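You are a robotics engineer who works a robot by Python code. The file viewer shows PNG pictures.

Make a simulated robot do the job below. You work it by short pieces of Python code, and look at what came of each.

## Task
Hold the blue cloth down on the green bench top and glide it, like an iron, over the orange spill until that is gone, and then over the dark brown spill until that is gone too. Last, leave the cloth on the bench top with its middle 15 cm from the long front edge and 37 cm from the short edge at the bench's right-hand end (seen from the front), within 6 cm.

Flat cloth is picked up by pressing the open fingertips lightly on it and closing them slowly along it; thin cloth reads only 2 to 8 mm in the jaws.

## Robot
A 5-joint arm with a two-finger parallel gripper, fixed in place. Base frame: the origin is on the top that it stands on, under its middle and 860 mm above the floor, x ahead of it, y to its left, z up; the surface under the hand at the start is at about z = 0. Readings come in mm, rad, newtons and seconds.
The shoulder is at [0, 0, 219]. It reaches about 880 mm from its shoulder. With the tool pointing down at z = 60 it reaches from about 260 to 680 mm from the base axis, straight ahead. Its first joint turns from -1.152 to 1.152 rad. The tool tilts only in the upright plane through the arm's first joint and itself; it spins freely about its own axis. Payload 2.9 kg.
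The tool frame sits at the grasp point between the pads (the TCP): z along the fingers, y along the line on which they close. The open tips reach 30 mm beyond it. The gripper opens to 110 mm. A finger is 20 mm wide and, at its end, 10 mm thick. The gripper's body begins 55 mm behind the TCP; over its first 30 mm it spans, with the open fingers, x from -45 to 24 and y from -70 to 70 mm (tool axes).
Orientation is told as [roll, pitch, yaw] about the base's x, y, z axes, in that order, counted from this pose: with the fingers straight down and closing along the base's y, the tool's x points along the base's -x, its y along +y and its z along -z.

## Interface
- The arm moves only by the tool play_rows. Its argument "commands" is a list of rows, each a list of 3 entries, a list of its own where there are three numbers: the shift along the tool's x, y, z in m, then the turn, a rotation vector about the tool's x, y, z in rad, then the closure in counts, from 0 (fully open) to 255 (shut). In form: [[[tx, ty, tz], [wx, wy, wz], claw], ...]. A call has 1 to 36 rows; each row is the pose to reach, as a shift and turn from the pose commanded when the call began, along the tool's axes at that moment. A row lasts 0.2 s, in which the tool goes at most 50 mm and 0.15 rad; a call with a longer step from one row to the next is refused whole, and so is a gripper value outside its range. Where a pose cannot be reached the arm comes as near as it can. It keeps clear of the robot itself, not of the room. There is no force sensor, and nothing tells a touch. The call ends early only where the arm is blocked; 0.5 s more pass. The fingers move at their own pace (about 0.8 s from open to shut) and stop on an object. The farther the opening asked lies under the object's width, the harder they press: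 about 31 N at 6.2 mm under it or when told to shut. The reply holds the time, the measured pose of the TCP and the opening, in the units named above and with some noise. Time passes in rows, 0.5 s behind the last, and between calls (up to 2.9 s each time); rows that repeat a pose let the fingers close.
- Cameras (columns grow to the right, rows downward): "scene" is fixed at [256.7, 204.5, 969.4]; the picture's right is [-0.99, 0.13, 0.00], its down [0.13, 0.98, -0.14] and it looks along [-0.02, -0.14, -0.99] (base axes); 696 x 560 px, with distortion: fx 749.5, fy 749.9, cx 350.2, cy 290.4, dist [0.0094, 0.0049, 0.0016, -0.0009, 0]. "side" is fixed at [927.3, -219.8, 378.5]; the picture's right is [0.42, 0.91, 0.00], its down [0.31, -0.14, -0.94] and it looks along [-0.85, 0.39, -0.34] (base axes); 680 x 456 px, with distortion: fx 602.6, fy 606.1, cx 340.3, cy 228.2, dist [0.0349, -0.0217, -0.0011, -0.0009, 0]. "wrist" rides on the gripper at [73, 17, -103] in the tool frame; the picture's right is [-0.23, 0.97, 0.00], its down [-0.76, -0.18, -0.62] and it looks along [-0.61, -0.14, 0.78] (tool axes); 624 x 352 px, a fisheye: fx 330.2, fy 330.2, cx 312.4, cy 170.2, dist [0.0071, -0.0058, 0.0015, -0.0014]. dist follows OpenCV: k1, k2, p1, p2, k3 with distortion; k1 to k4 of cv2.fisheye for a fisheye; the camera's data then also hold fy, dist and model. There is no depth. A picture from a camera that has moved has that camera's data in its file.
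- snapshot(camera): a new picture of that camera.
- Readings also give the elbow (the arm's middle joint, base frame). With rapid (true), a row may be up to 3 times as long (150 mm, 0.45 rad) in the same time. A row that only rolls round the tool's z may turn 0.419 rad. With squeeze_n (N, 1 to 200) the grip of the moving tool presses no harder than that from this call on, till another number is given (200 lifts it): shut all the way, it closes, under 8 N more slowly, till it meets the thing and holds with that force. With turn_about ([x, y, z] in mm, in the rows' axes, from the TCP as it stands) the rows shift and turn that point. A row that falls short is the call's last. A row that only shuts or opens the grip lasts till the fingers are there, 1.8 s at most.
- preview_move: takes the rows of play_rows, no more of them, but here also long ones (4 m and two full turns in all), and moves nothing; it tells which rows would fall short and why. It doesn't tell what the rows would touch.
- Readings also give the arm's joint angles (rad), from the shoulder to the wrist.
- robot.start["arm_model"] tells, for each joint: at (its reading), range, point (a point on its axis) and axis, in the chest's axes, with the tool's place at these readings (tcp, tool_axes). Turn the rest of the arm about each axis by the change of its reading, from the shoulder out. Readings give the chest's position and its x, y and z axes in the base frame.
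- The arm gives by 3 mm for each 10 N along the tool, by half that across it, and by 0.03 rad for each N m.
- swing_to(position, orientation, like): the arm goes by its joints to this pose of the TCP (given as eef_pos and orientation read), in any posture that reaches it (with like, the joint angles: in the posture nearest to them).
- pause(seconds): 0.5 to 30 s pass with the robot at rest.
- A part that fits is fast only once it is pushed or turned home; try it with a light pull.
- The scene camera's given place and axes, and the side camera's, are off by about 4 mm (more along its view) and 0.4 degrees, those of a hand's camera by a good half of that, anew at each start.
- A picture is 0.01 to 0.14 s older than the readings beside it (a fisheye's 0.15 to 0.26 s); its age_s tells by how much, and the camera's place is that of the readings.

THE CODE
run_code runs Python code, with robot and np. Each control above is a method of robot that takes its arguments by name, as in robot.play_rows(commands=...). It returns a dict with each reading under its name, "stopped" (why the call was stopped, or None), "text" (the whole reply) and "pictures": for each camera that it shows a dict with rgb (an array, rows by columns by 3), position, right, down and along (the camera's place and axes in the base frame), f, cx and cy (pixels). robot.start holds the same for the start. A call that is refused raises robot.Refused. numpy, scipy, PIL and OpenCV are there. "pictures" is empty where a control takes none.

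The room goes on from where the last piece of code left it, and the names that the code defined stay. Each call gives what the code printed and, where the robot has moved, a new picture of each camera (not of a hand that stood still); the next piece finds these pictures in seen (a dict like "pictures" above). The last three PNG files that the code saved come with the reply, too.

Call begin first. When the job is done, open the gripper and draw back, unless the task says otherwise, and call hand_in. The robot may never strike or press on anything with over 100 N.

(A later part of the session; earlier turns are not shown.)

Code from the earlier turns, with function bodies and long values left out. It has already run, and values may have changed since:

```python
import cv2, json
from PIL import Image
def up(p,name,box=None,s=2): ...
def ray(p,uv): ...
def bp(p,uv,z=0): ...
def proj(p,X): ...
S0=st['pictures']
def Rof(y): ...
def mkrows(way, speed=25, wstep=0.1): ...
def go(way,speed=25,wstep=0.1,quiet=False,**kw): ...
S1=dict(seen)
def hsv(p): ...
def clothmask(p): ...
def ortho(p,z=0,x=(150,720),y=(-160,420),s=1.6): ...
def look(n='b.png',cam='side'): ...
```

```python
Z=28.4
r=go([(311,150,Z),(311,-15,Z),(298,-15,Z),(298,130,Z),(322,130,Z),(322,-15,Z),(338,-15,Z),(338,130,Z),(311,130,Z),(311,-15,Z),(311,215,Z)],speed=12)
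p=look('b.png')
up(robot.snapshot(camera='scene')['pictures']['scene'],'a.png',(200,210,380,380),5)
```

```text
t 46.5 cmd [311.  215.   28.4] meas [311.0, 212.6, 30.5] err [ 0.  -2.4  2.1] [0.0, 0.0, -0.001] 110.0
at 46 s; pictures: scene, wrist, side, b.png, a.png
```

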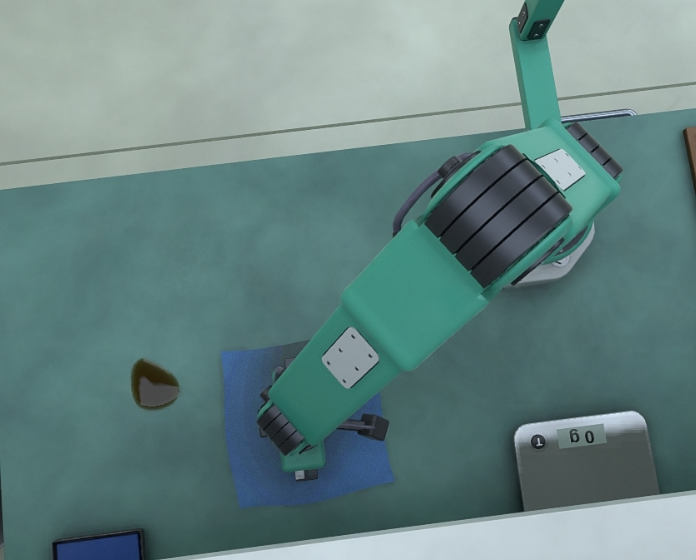

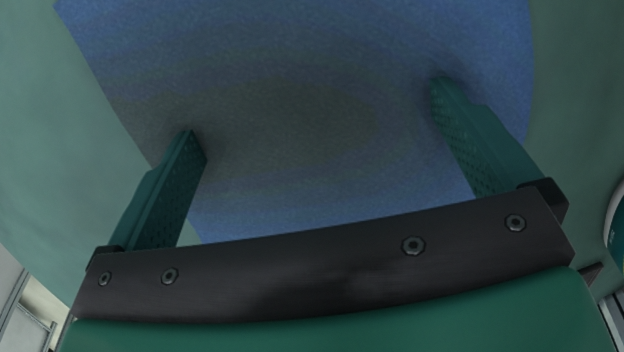

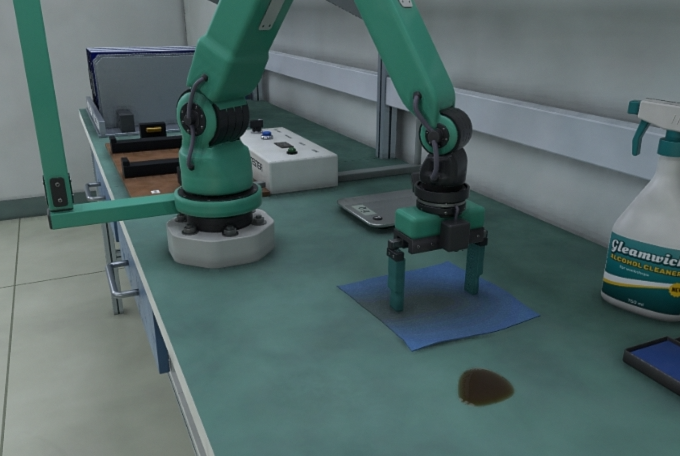

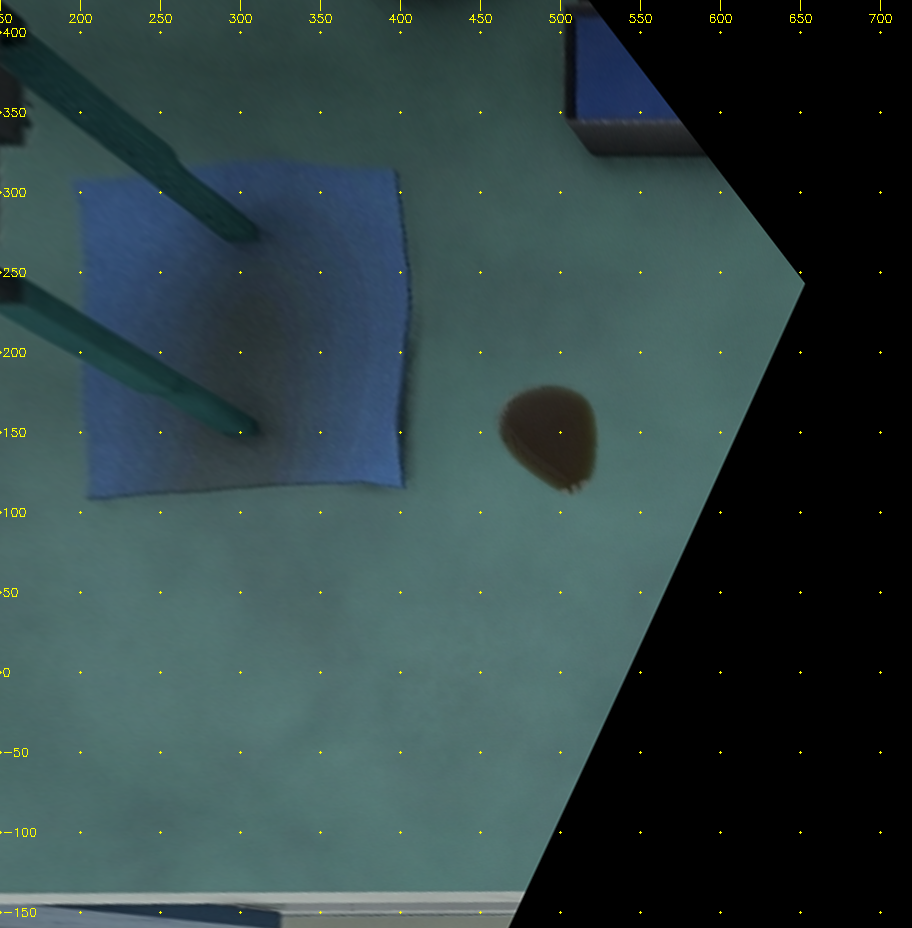

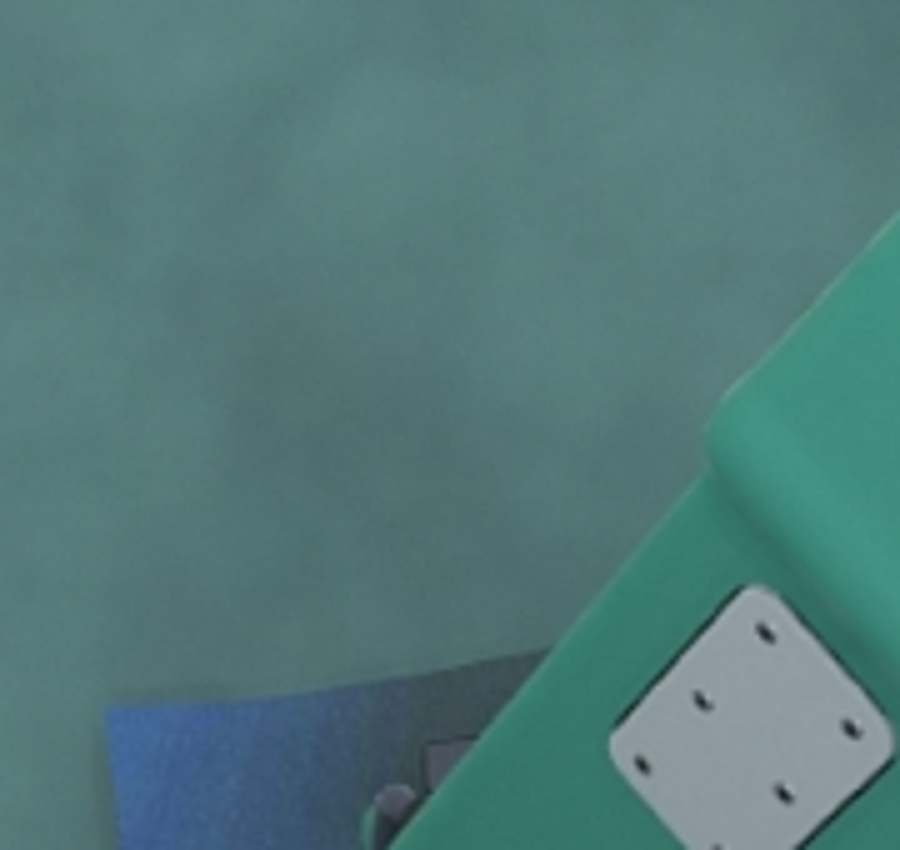

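```python
def avg(cam,n=4):
    ps=[robot.snapshot(camera=cam)['pictures'][cam] for _ in range(n)]
    p=dict(ps[0]); p['rgb']=np.mean([q['rgb'].astype(np.float32) for q in ps],0); return p
def chroma(p,x,y,s=2.5):
    q=dict(p); f=cv2.GaussianBlur(p['rgb'].astype(np.float32),(0,0),1.0)
    c=f[...,0]/np.maximum(f[...,1],1)
    m=np.median(c[250:330,150:400]) 
    v=np.clip(128+(c-m)*1200,0,255).astype(np.uint8); q['rgb']=np.dstack([v]*3)
    return ortho(q,x=x,y=y,s=s)
A=avg('scene'); B=avg('side')
bx,by=(220,560),(-80,200)
Image.fromarray(np.vstack([np.hstack([chroma(A,bx,by,2),chroma(B,bx,by,2)]),np.hstack([chroma(S1['scene'],bx,by,2),chroma(S1['side'],bx,by,2)])])).save('a.png')
```

```text
at 46 s; pictures: a.png
```

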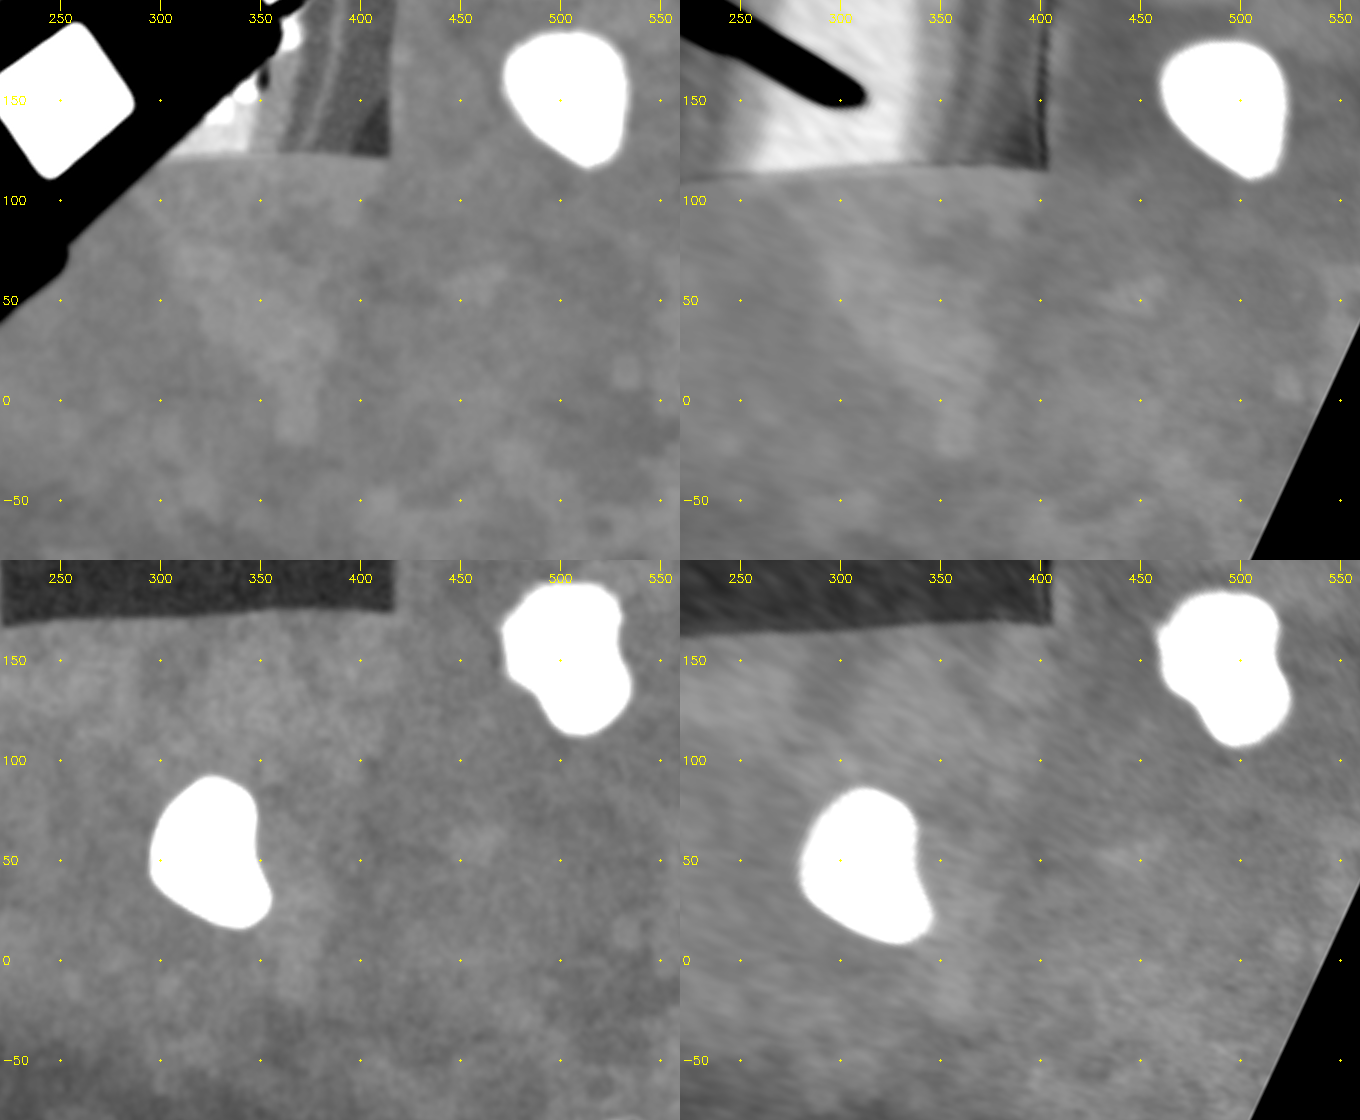

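```python
r=go([(318,150,Z),(318,-15,Z),(328,-15,Z),(328,120,Z),(306,120,Z),(306,-15,Z),(318,-15,Z),(318,150,Z),(311,215,Z)],speed=12)
A2=avg('scene'); B2=avg('side')
def cdiff(p,q,x,y,s=2,gain=2500):
    def c(p):
        f=cv2.GaussianBlur(p['rgb'].astype(np.float32),(0,0),1.5); return f[...,0]/np.maximum(f[...,1],1)
    d=c(p)-c(q); d-=np.median(d)
    v=np.clip(128+d*gain,0,255).astype(np.uint8); o=dict(p); o['rgb']=np.dstack([v]*3)
    return ortho(o,x=x,y=y,s=s)
Image.fromarray(np.vstack([np.hstack([chroma(A2,bx,by,2),chroma(B2,bx,by,2)]),np.hstack([cdiff(A,A2,bx,by),cdiff(B,B2,bx,by)])])).save('a.png')
```

```text
t 61.0 cmd [311.  215.   28.4] meas [311.4, 213.2, 30.2] err [ 0.4 -1.8  1.8] [-0.001, -0.001, -0.003] 110.2
at 61 s; pictures: scene, wrist, side, a.png
```

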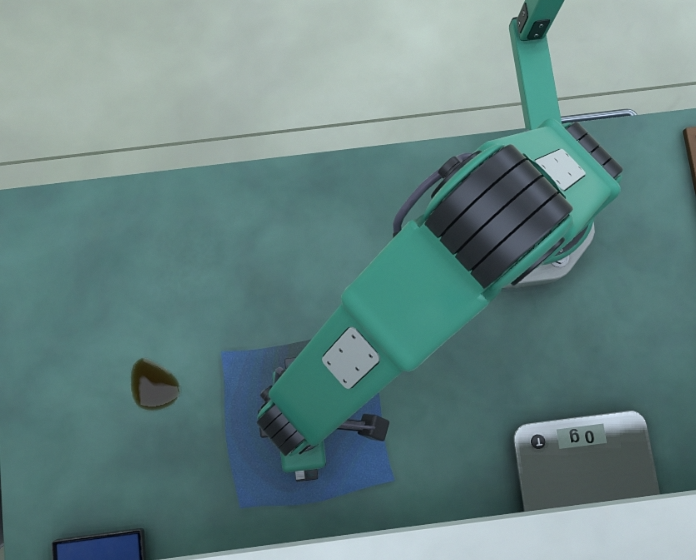

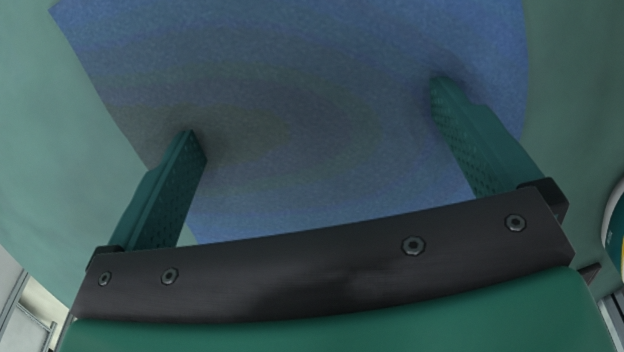

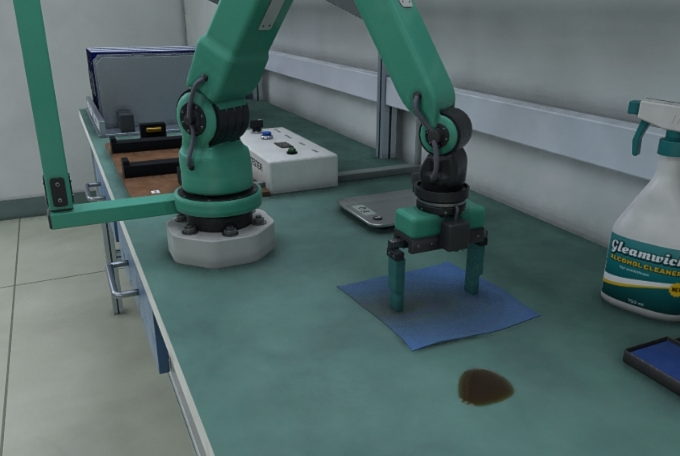

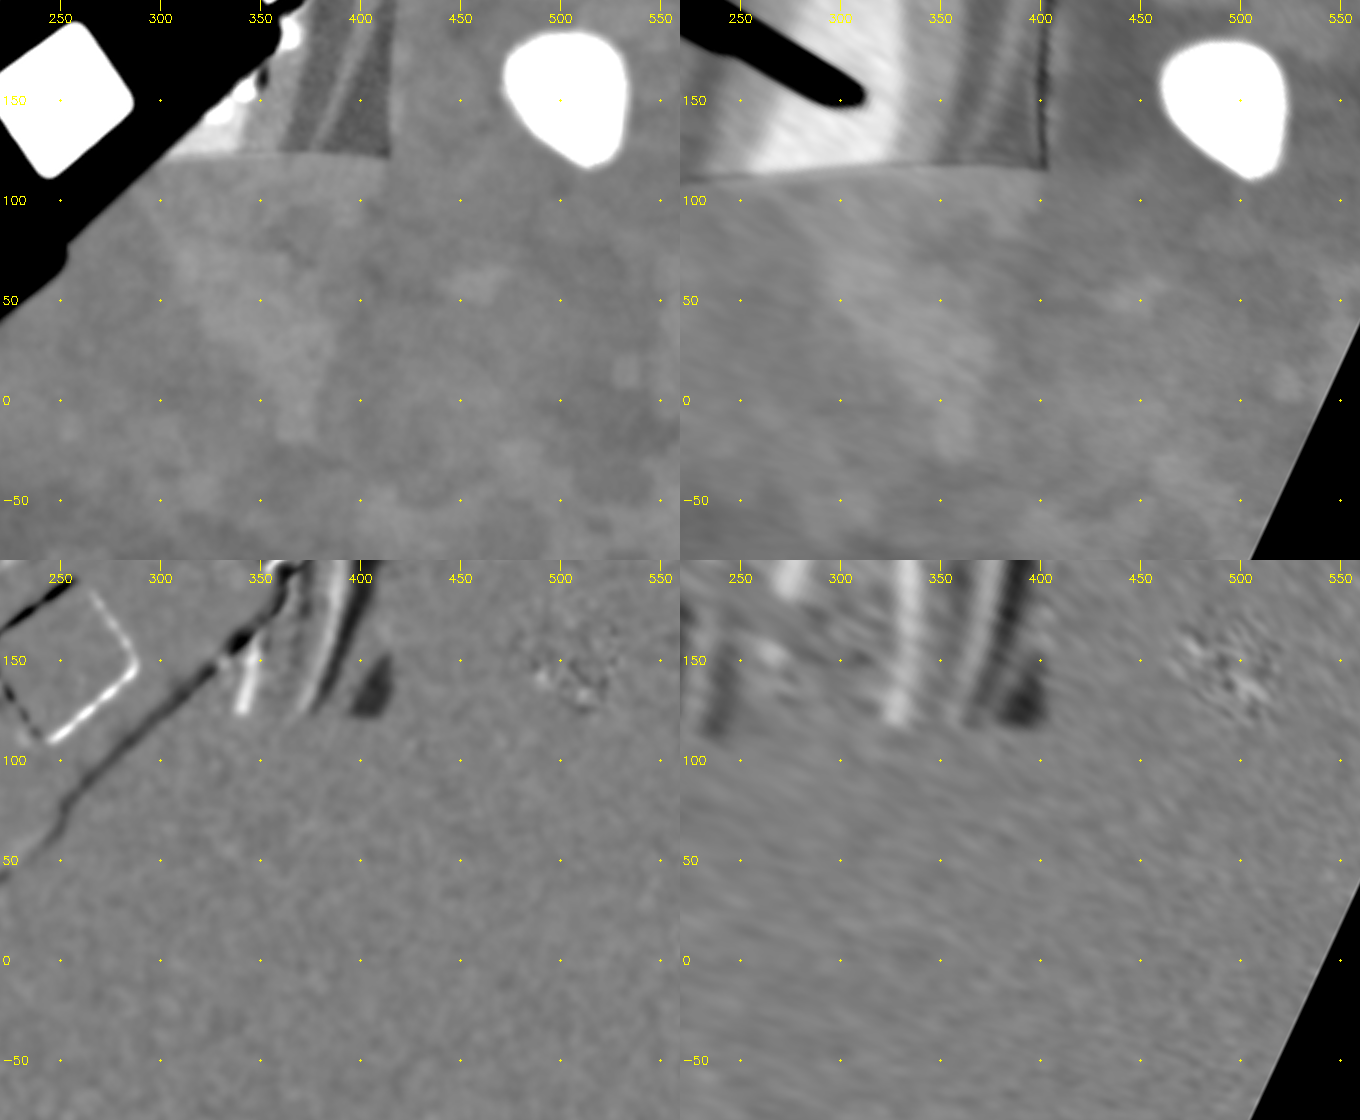

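```python
r=go([(320,148,Z),(420,148,Z)],speed=8)
look('a.png')
r=go([(498,148,Z)],speed=8)
look('b.png')
```

```text
t 66.0 cmd [420.  148.   28.4] meas [419.4, 147.9, 31.7] err [-0.6 -0.1  3.3] [-0.001, -0.001, -0.001] 110.1
t 68.6 cmd [498.  148.   28.4] meas [498.8, 149.2, 31.9] err [0.8 1.2 3.5] [-0.001, -0.001, -0.001] 110.1
at 69 s; pictures: scene, wrist, side, a.png, b.png
```

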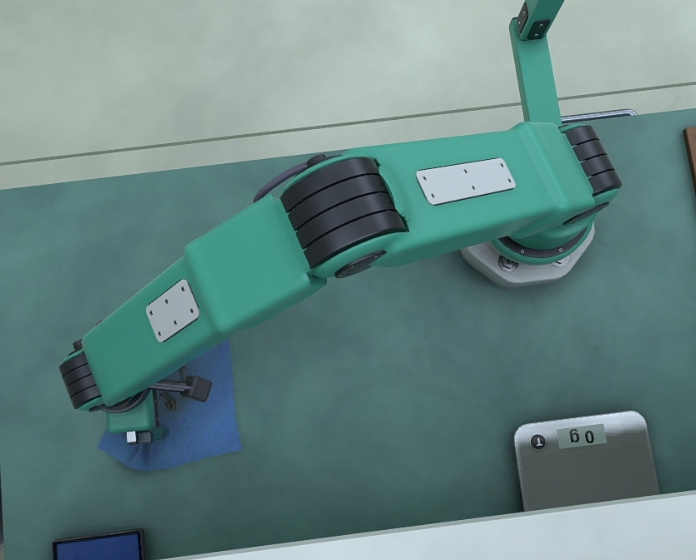

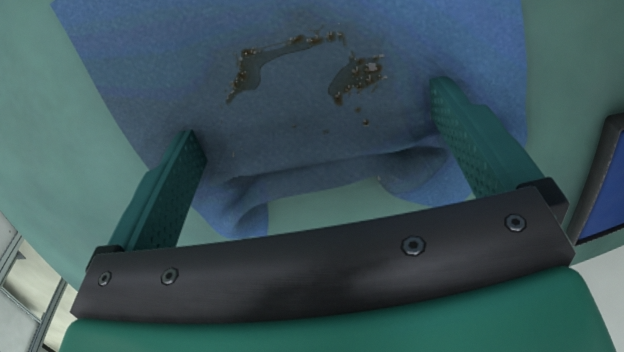

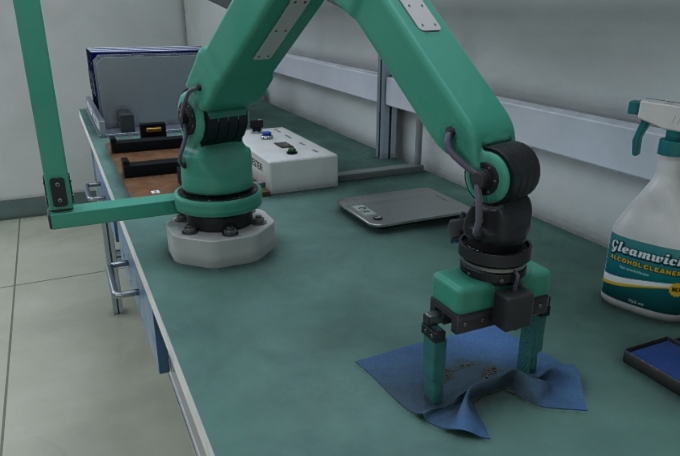

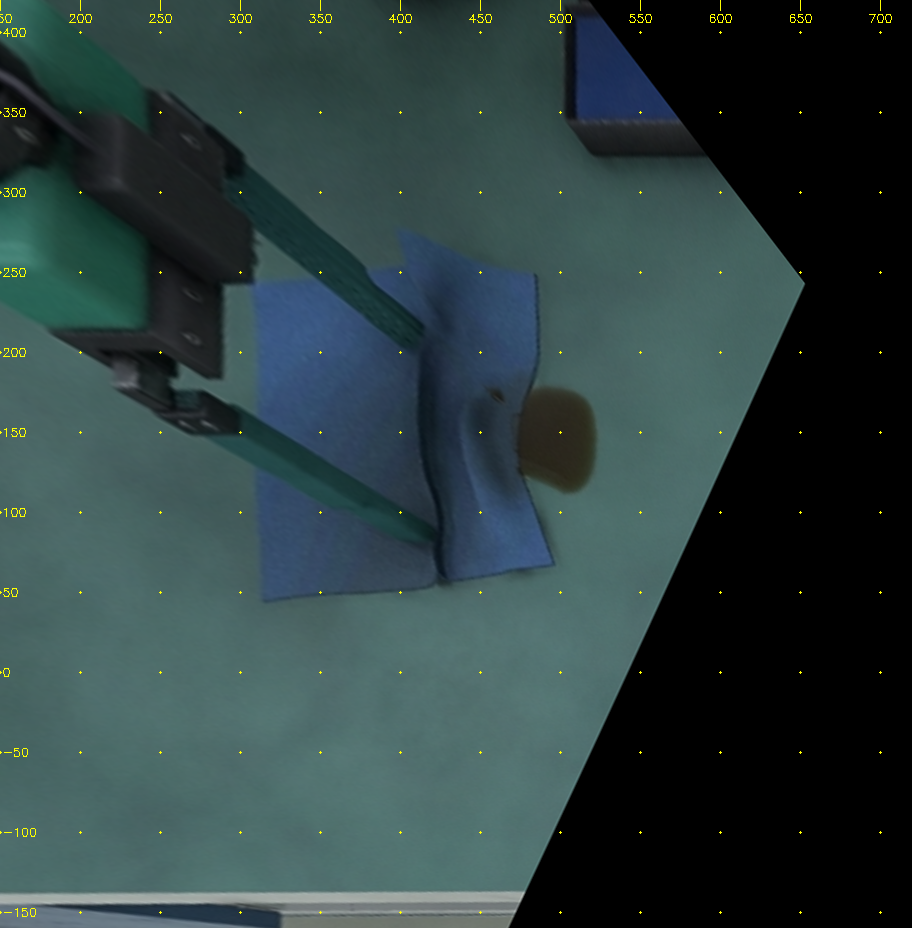

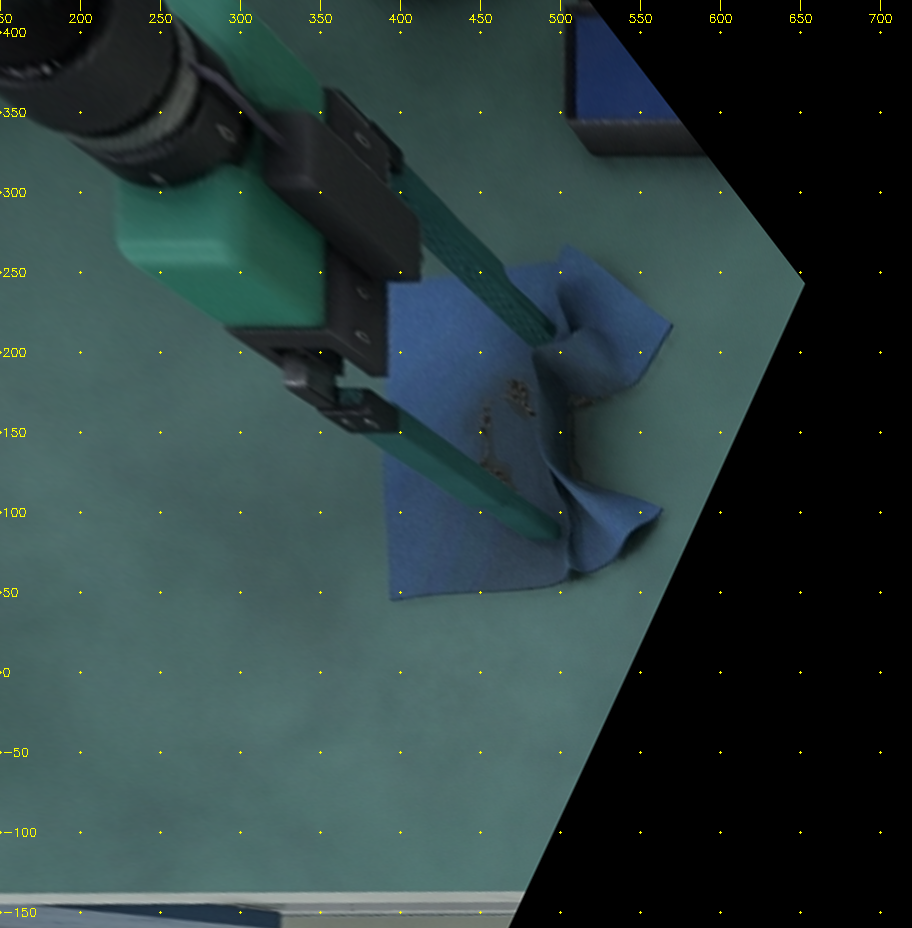

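```python
r=go([(420,148,Z)],speed=6)
look('a.png')
r=go([(345,148,Z)],speed=6)
look('b.png')
```

```text
t 71.6 cmd [420.  148.   28.4] meas [421.9, 149.4, 31.4] err [1.9 1.4 3. ] [0.002, -0.006, 0.003] 110.1
t 74.5 cmd [345.  148.   28.4] meas [348.6, 148.1, 32.4] err [3.6 0.1 4. ] [0.002, -0.004, 0.003] 110.1
at 75 s; pictures: scene, wrist, side, a.png, b.png
```

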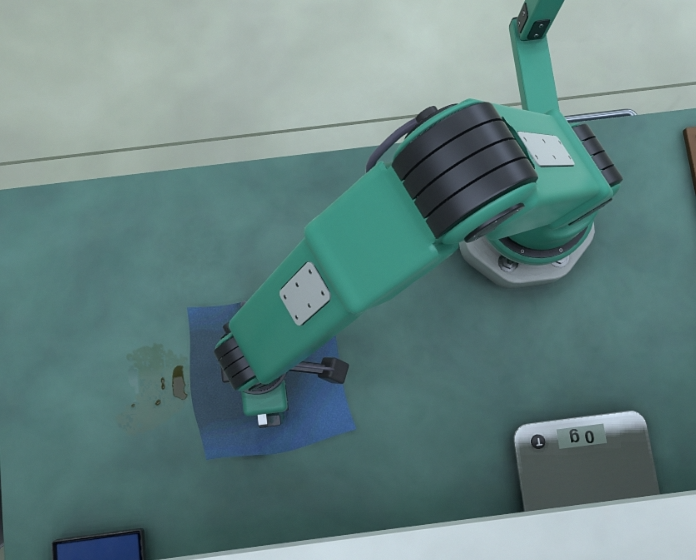

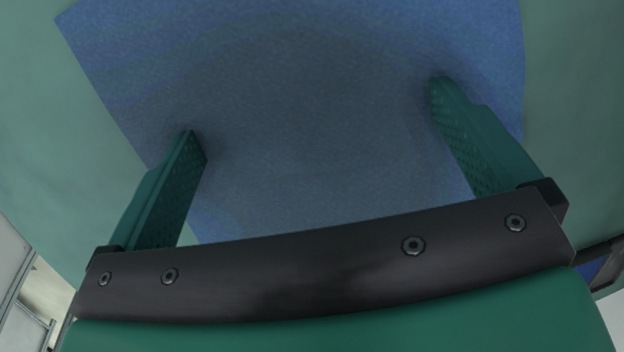

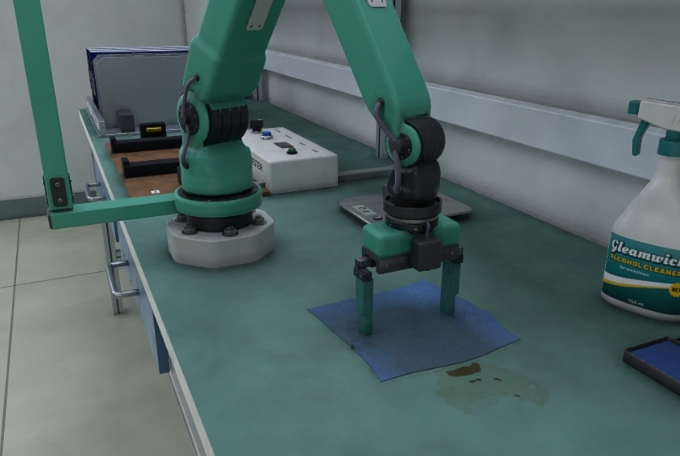

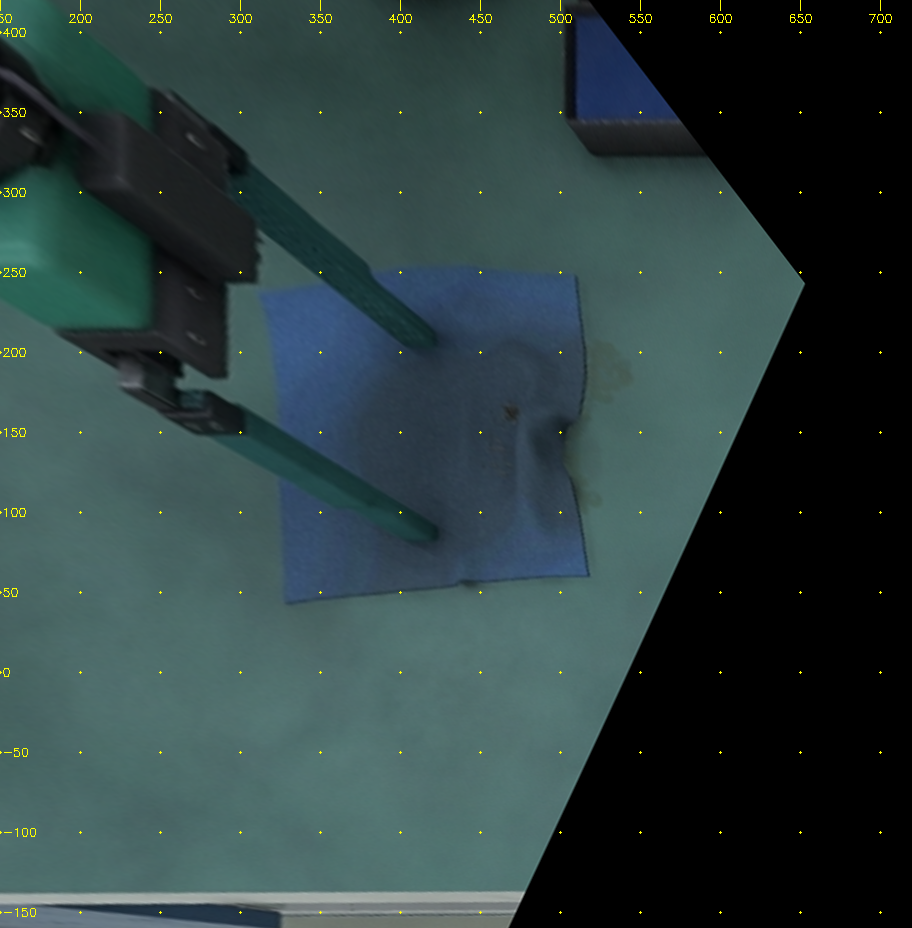

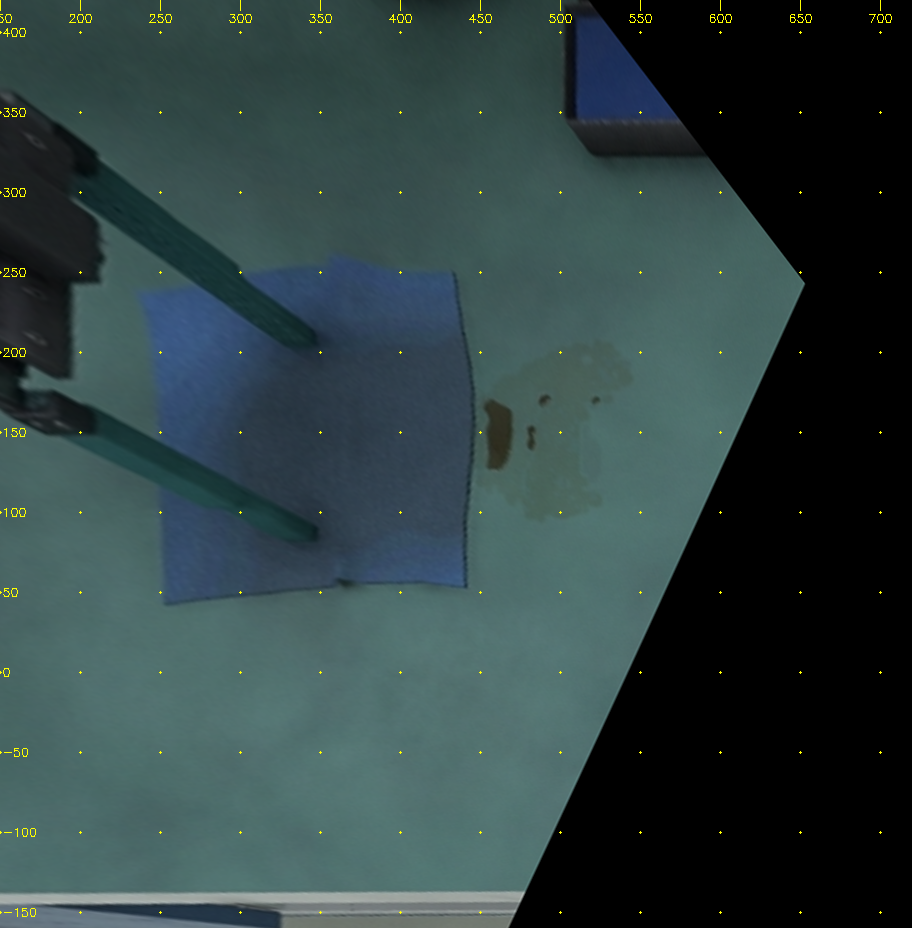

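```python
r=go([(350,90,Z),(400,0,Z),(470,-10,Z)],speed=7)
look('a.png')
r=go([(470,185,Z)],speed=7)
look('b.png')
```

```text
t 82.1 cmd [470.  -10.   28.4] meas [470.0, -9.8, 29.9] err [0.  0.2 1.5] [0.001, 0.001, 0.001] 109.8
t 88.2 cmd [470.  185.   28.4] meas [471.0, 184.2, 31.6] err [ 1.  -0.8  3.2] [0.001, -0.001, -0.001] 110.1
at 88 s; pictures: scene, wrist, side, a.png, b.png
```

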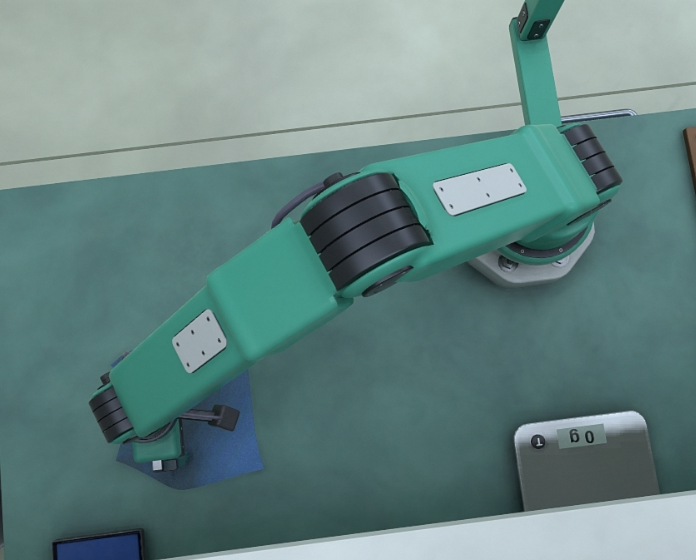

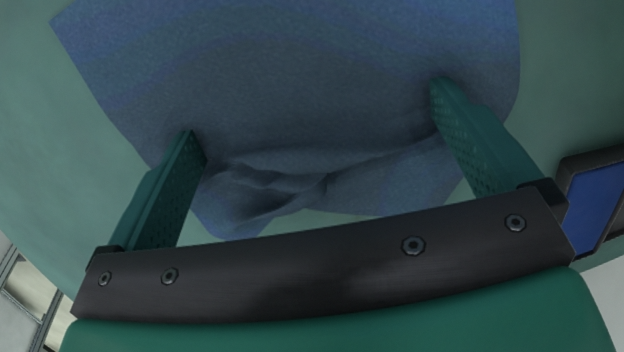

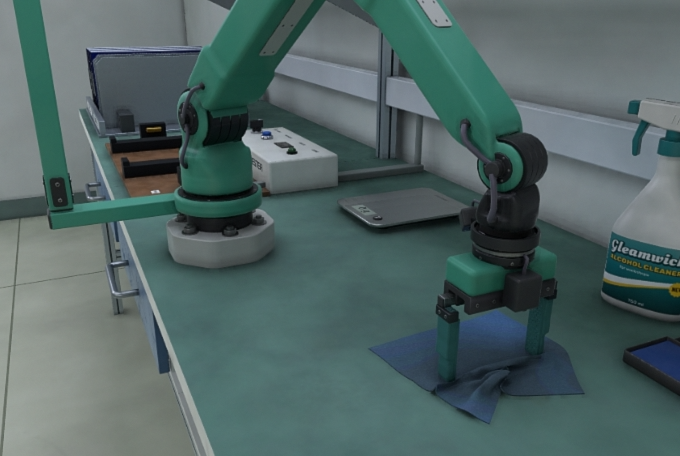

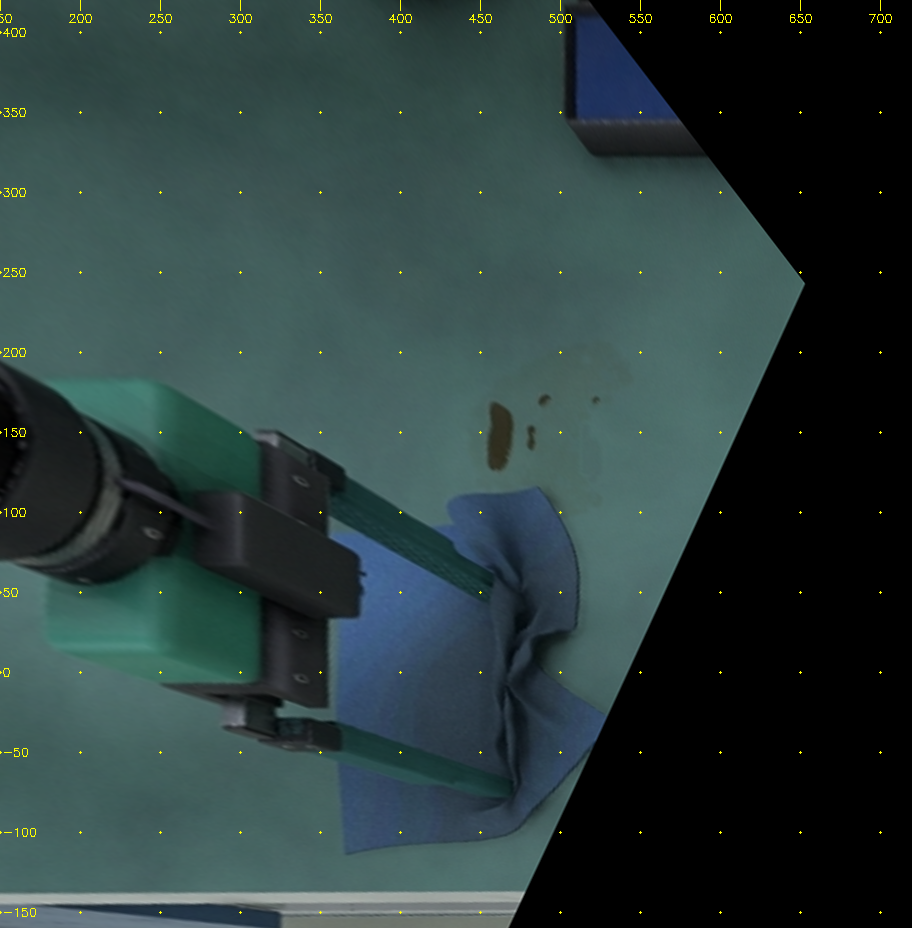

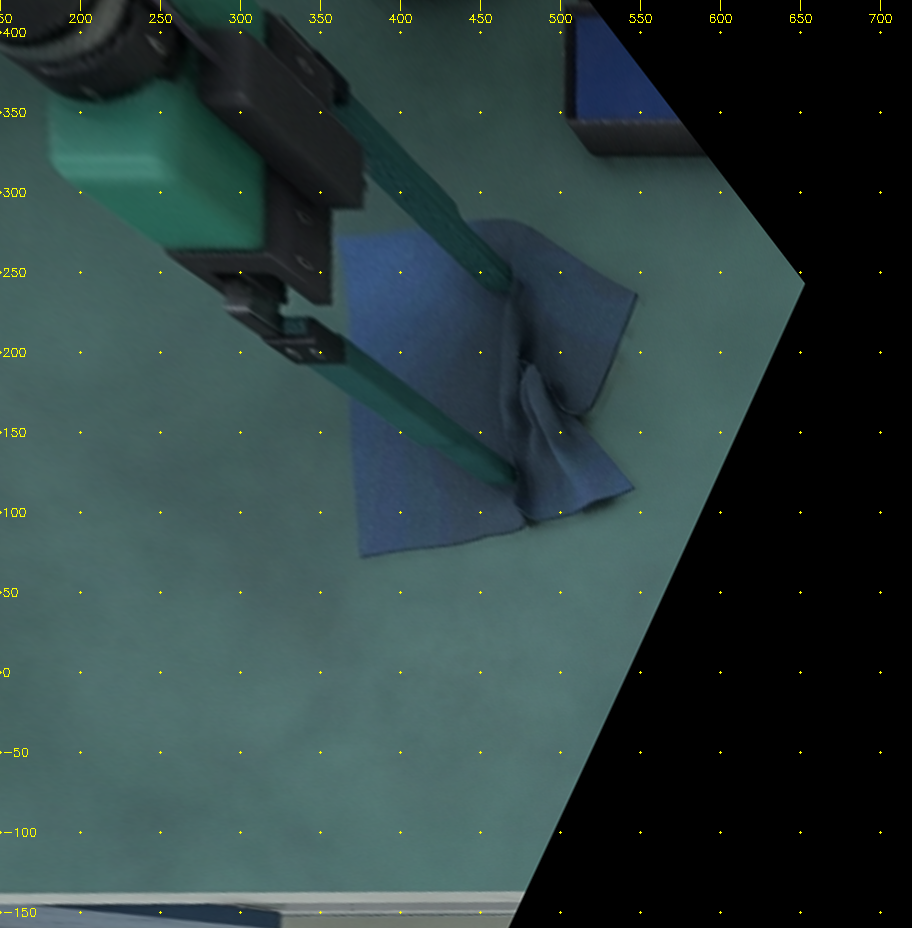

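```python
r=go([(488,185,Z),(488,60,Z),(506,60,Z),(506,185,Z),(528,185,Z),(528,60,Z),(548,60,Z),(548,180,Z)],speed=10)
look('a.png')
r=go([(470,150,Z),(470,60,Z),(400,15,Z),(345,14,Z)],speed=8)
look('b.png')
```

```text
t 101.1 cmd [548.  180.   28.4] meas [549.4, 179.4, 31.9] err [ 1.4 -0.6  3.5] [0.0, -0.003, -0.002] 110.0
t 110.1 cmd [345.   14.   28.4] meas [346.9, 13.5, 32.6] err [ 1.9 -0.5  4.2] [0.0, -0.006, 0.0] 109.9
at 110 s; pictures: scene, wrist, side, a.png, b.png
```

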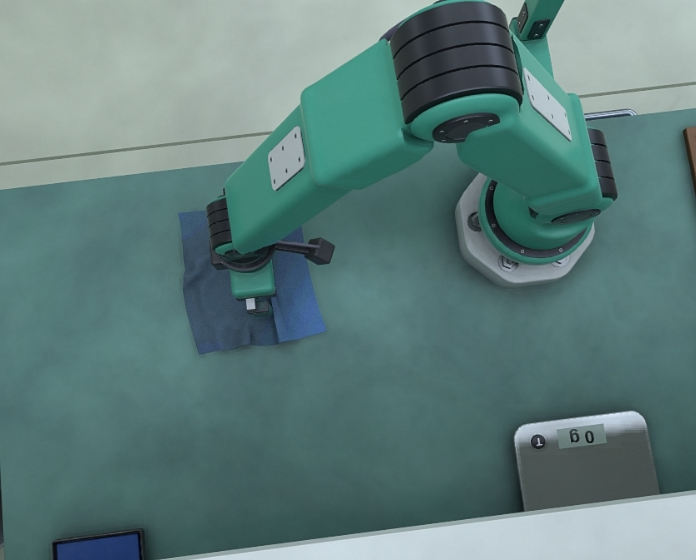

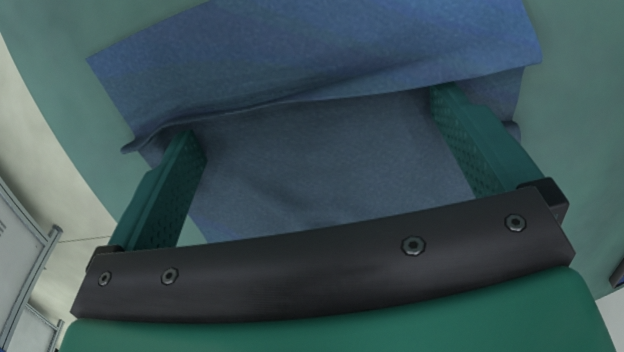

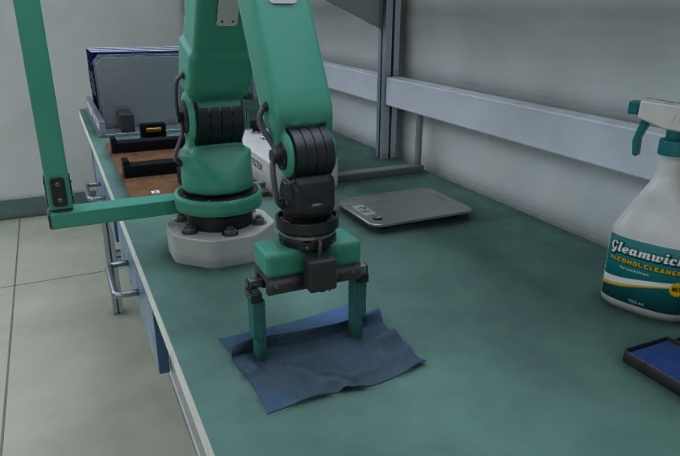

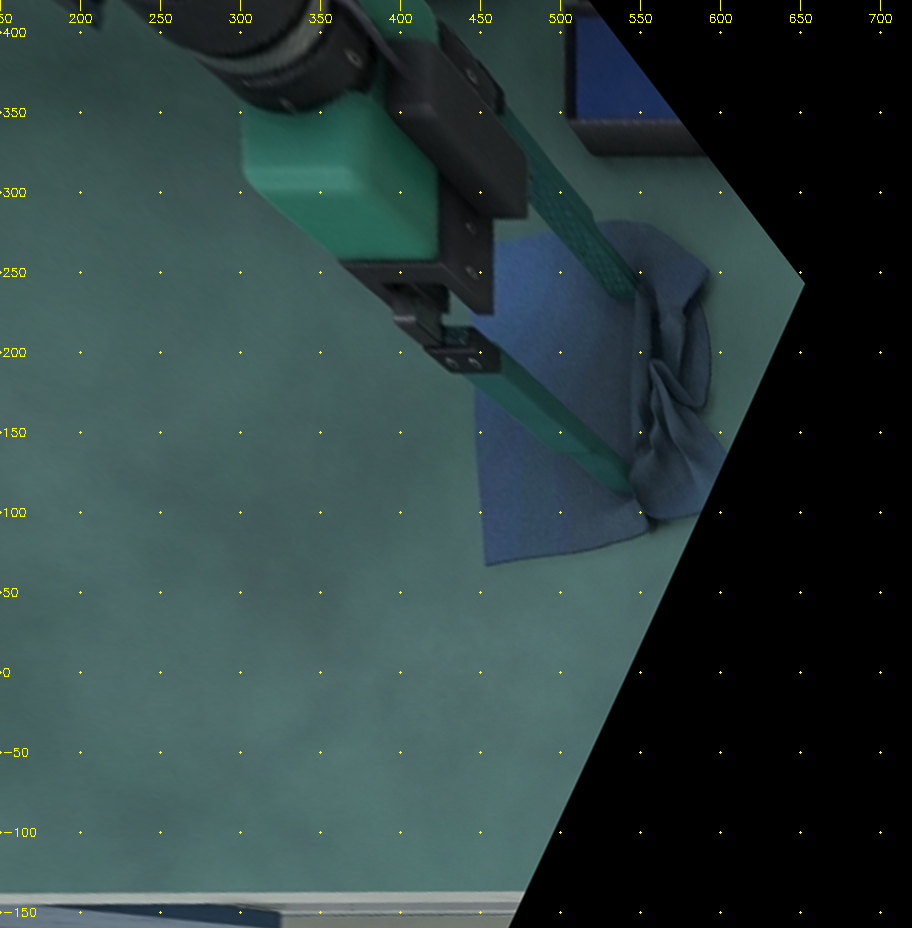

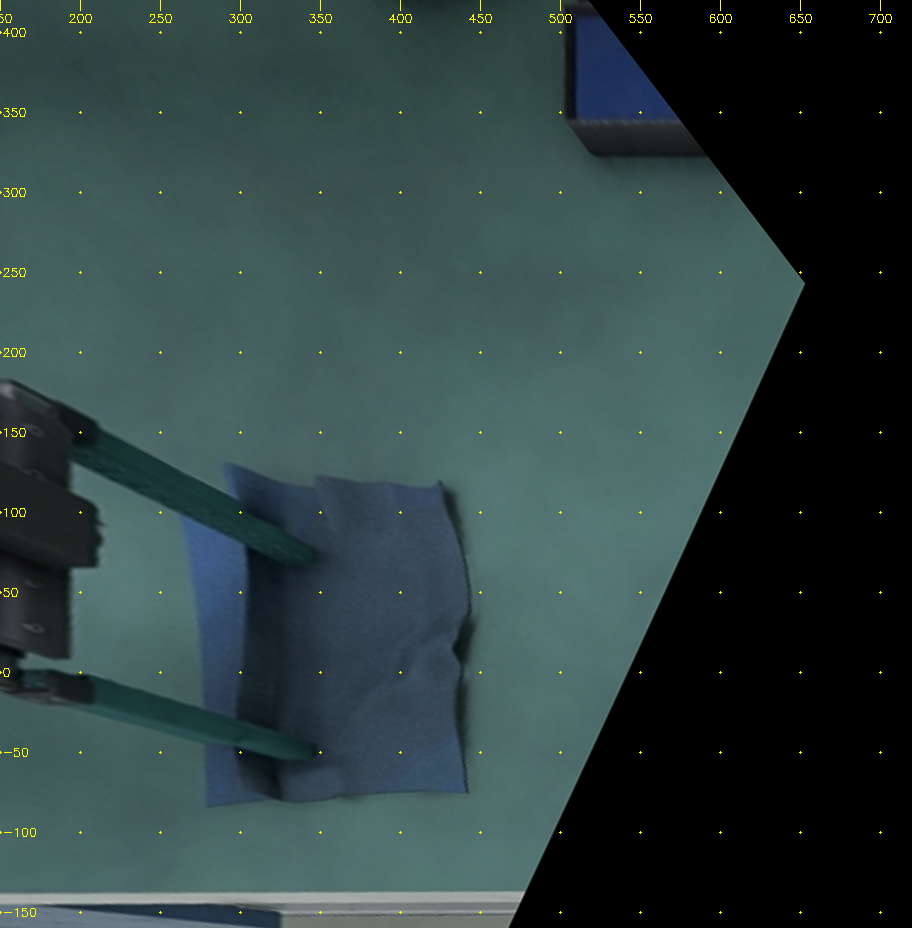

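```python
A3=avg('scene',6); B3=avg('side',6)
bx,by=(250,700),(-130,330)
Image.fromarray(np.vstack([np.hstack([chroma(A3,bx,by,1.5),chroma(B3,bx,by,1.5)]),np.hstack([cdiff(A3,S0['scene'],bx,by,1.5),cdiff(B3,S0['side'],bx,by,1.5)])])).save('a.png')
def stretch(p,box,s=4,g=4):
    im=p['rgb'].astype(np.float32)[box[1]:box[3],box[0]:box[2]]
    m=np.median(im.reshape(-1,3),0); im=np.clip(128+(im-m)*g,0,255).astype(np.uint8)
    return cv2.resize(im,None,fx=s,fy=s,interpolation=cv2.INTER_CUBIC)
Image.fromarray(stretch(A3,(30,280,290,520))).save('b.png')
```

```text
at 110 s; pictures: a.png, b.png
```

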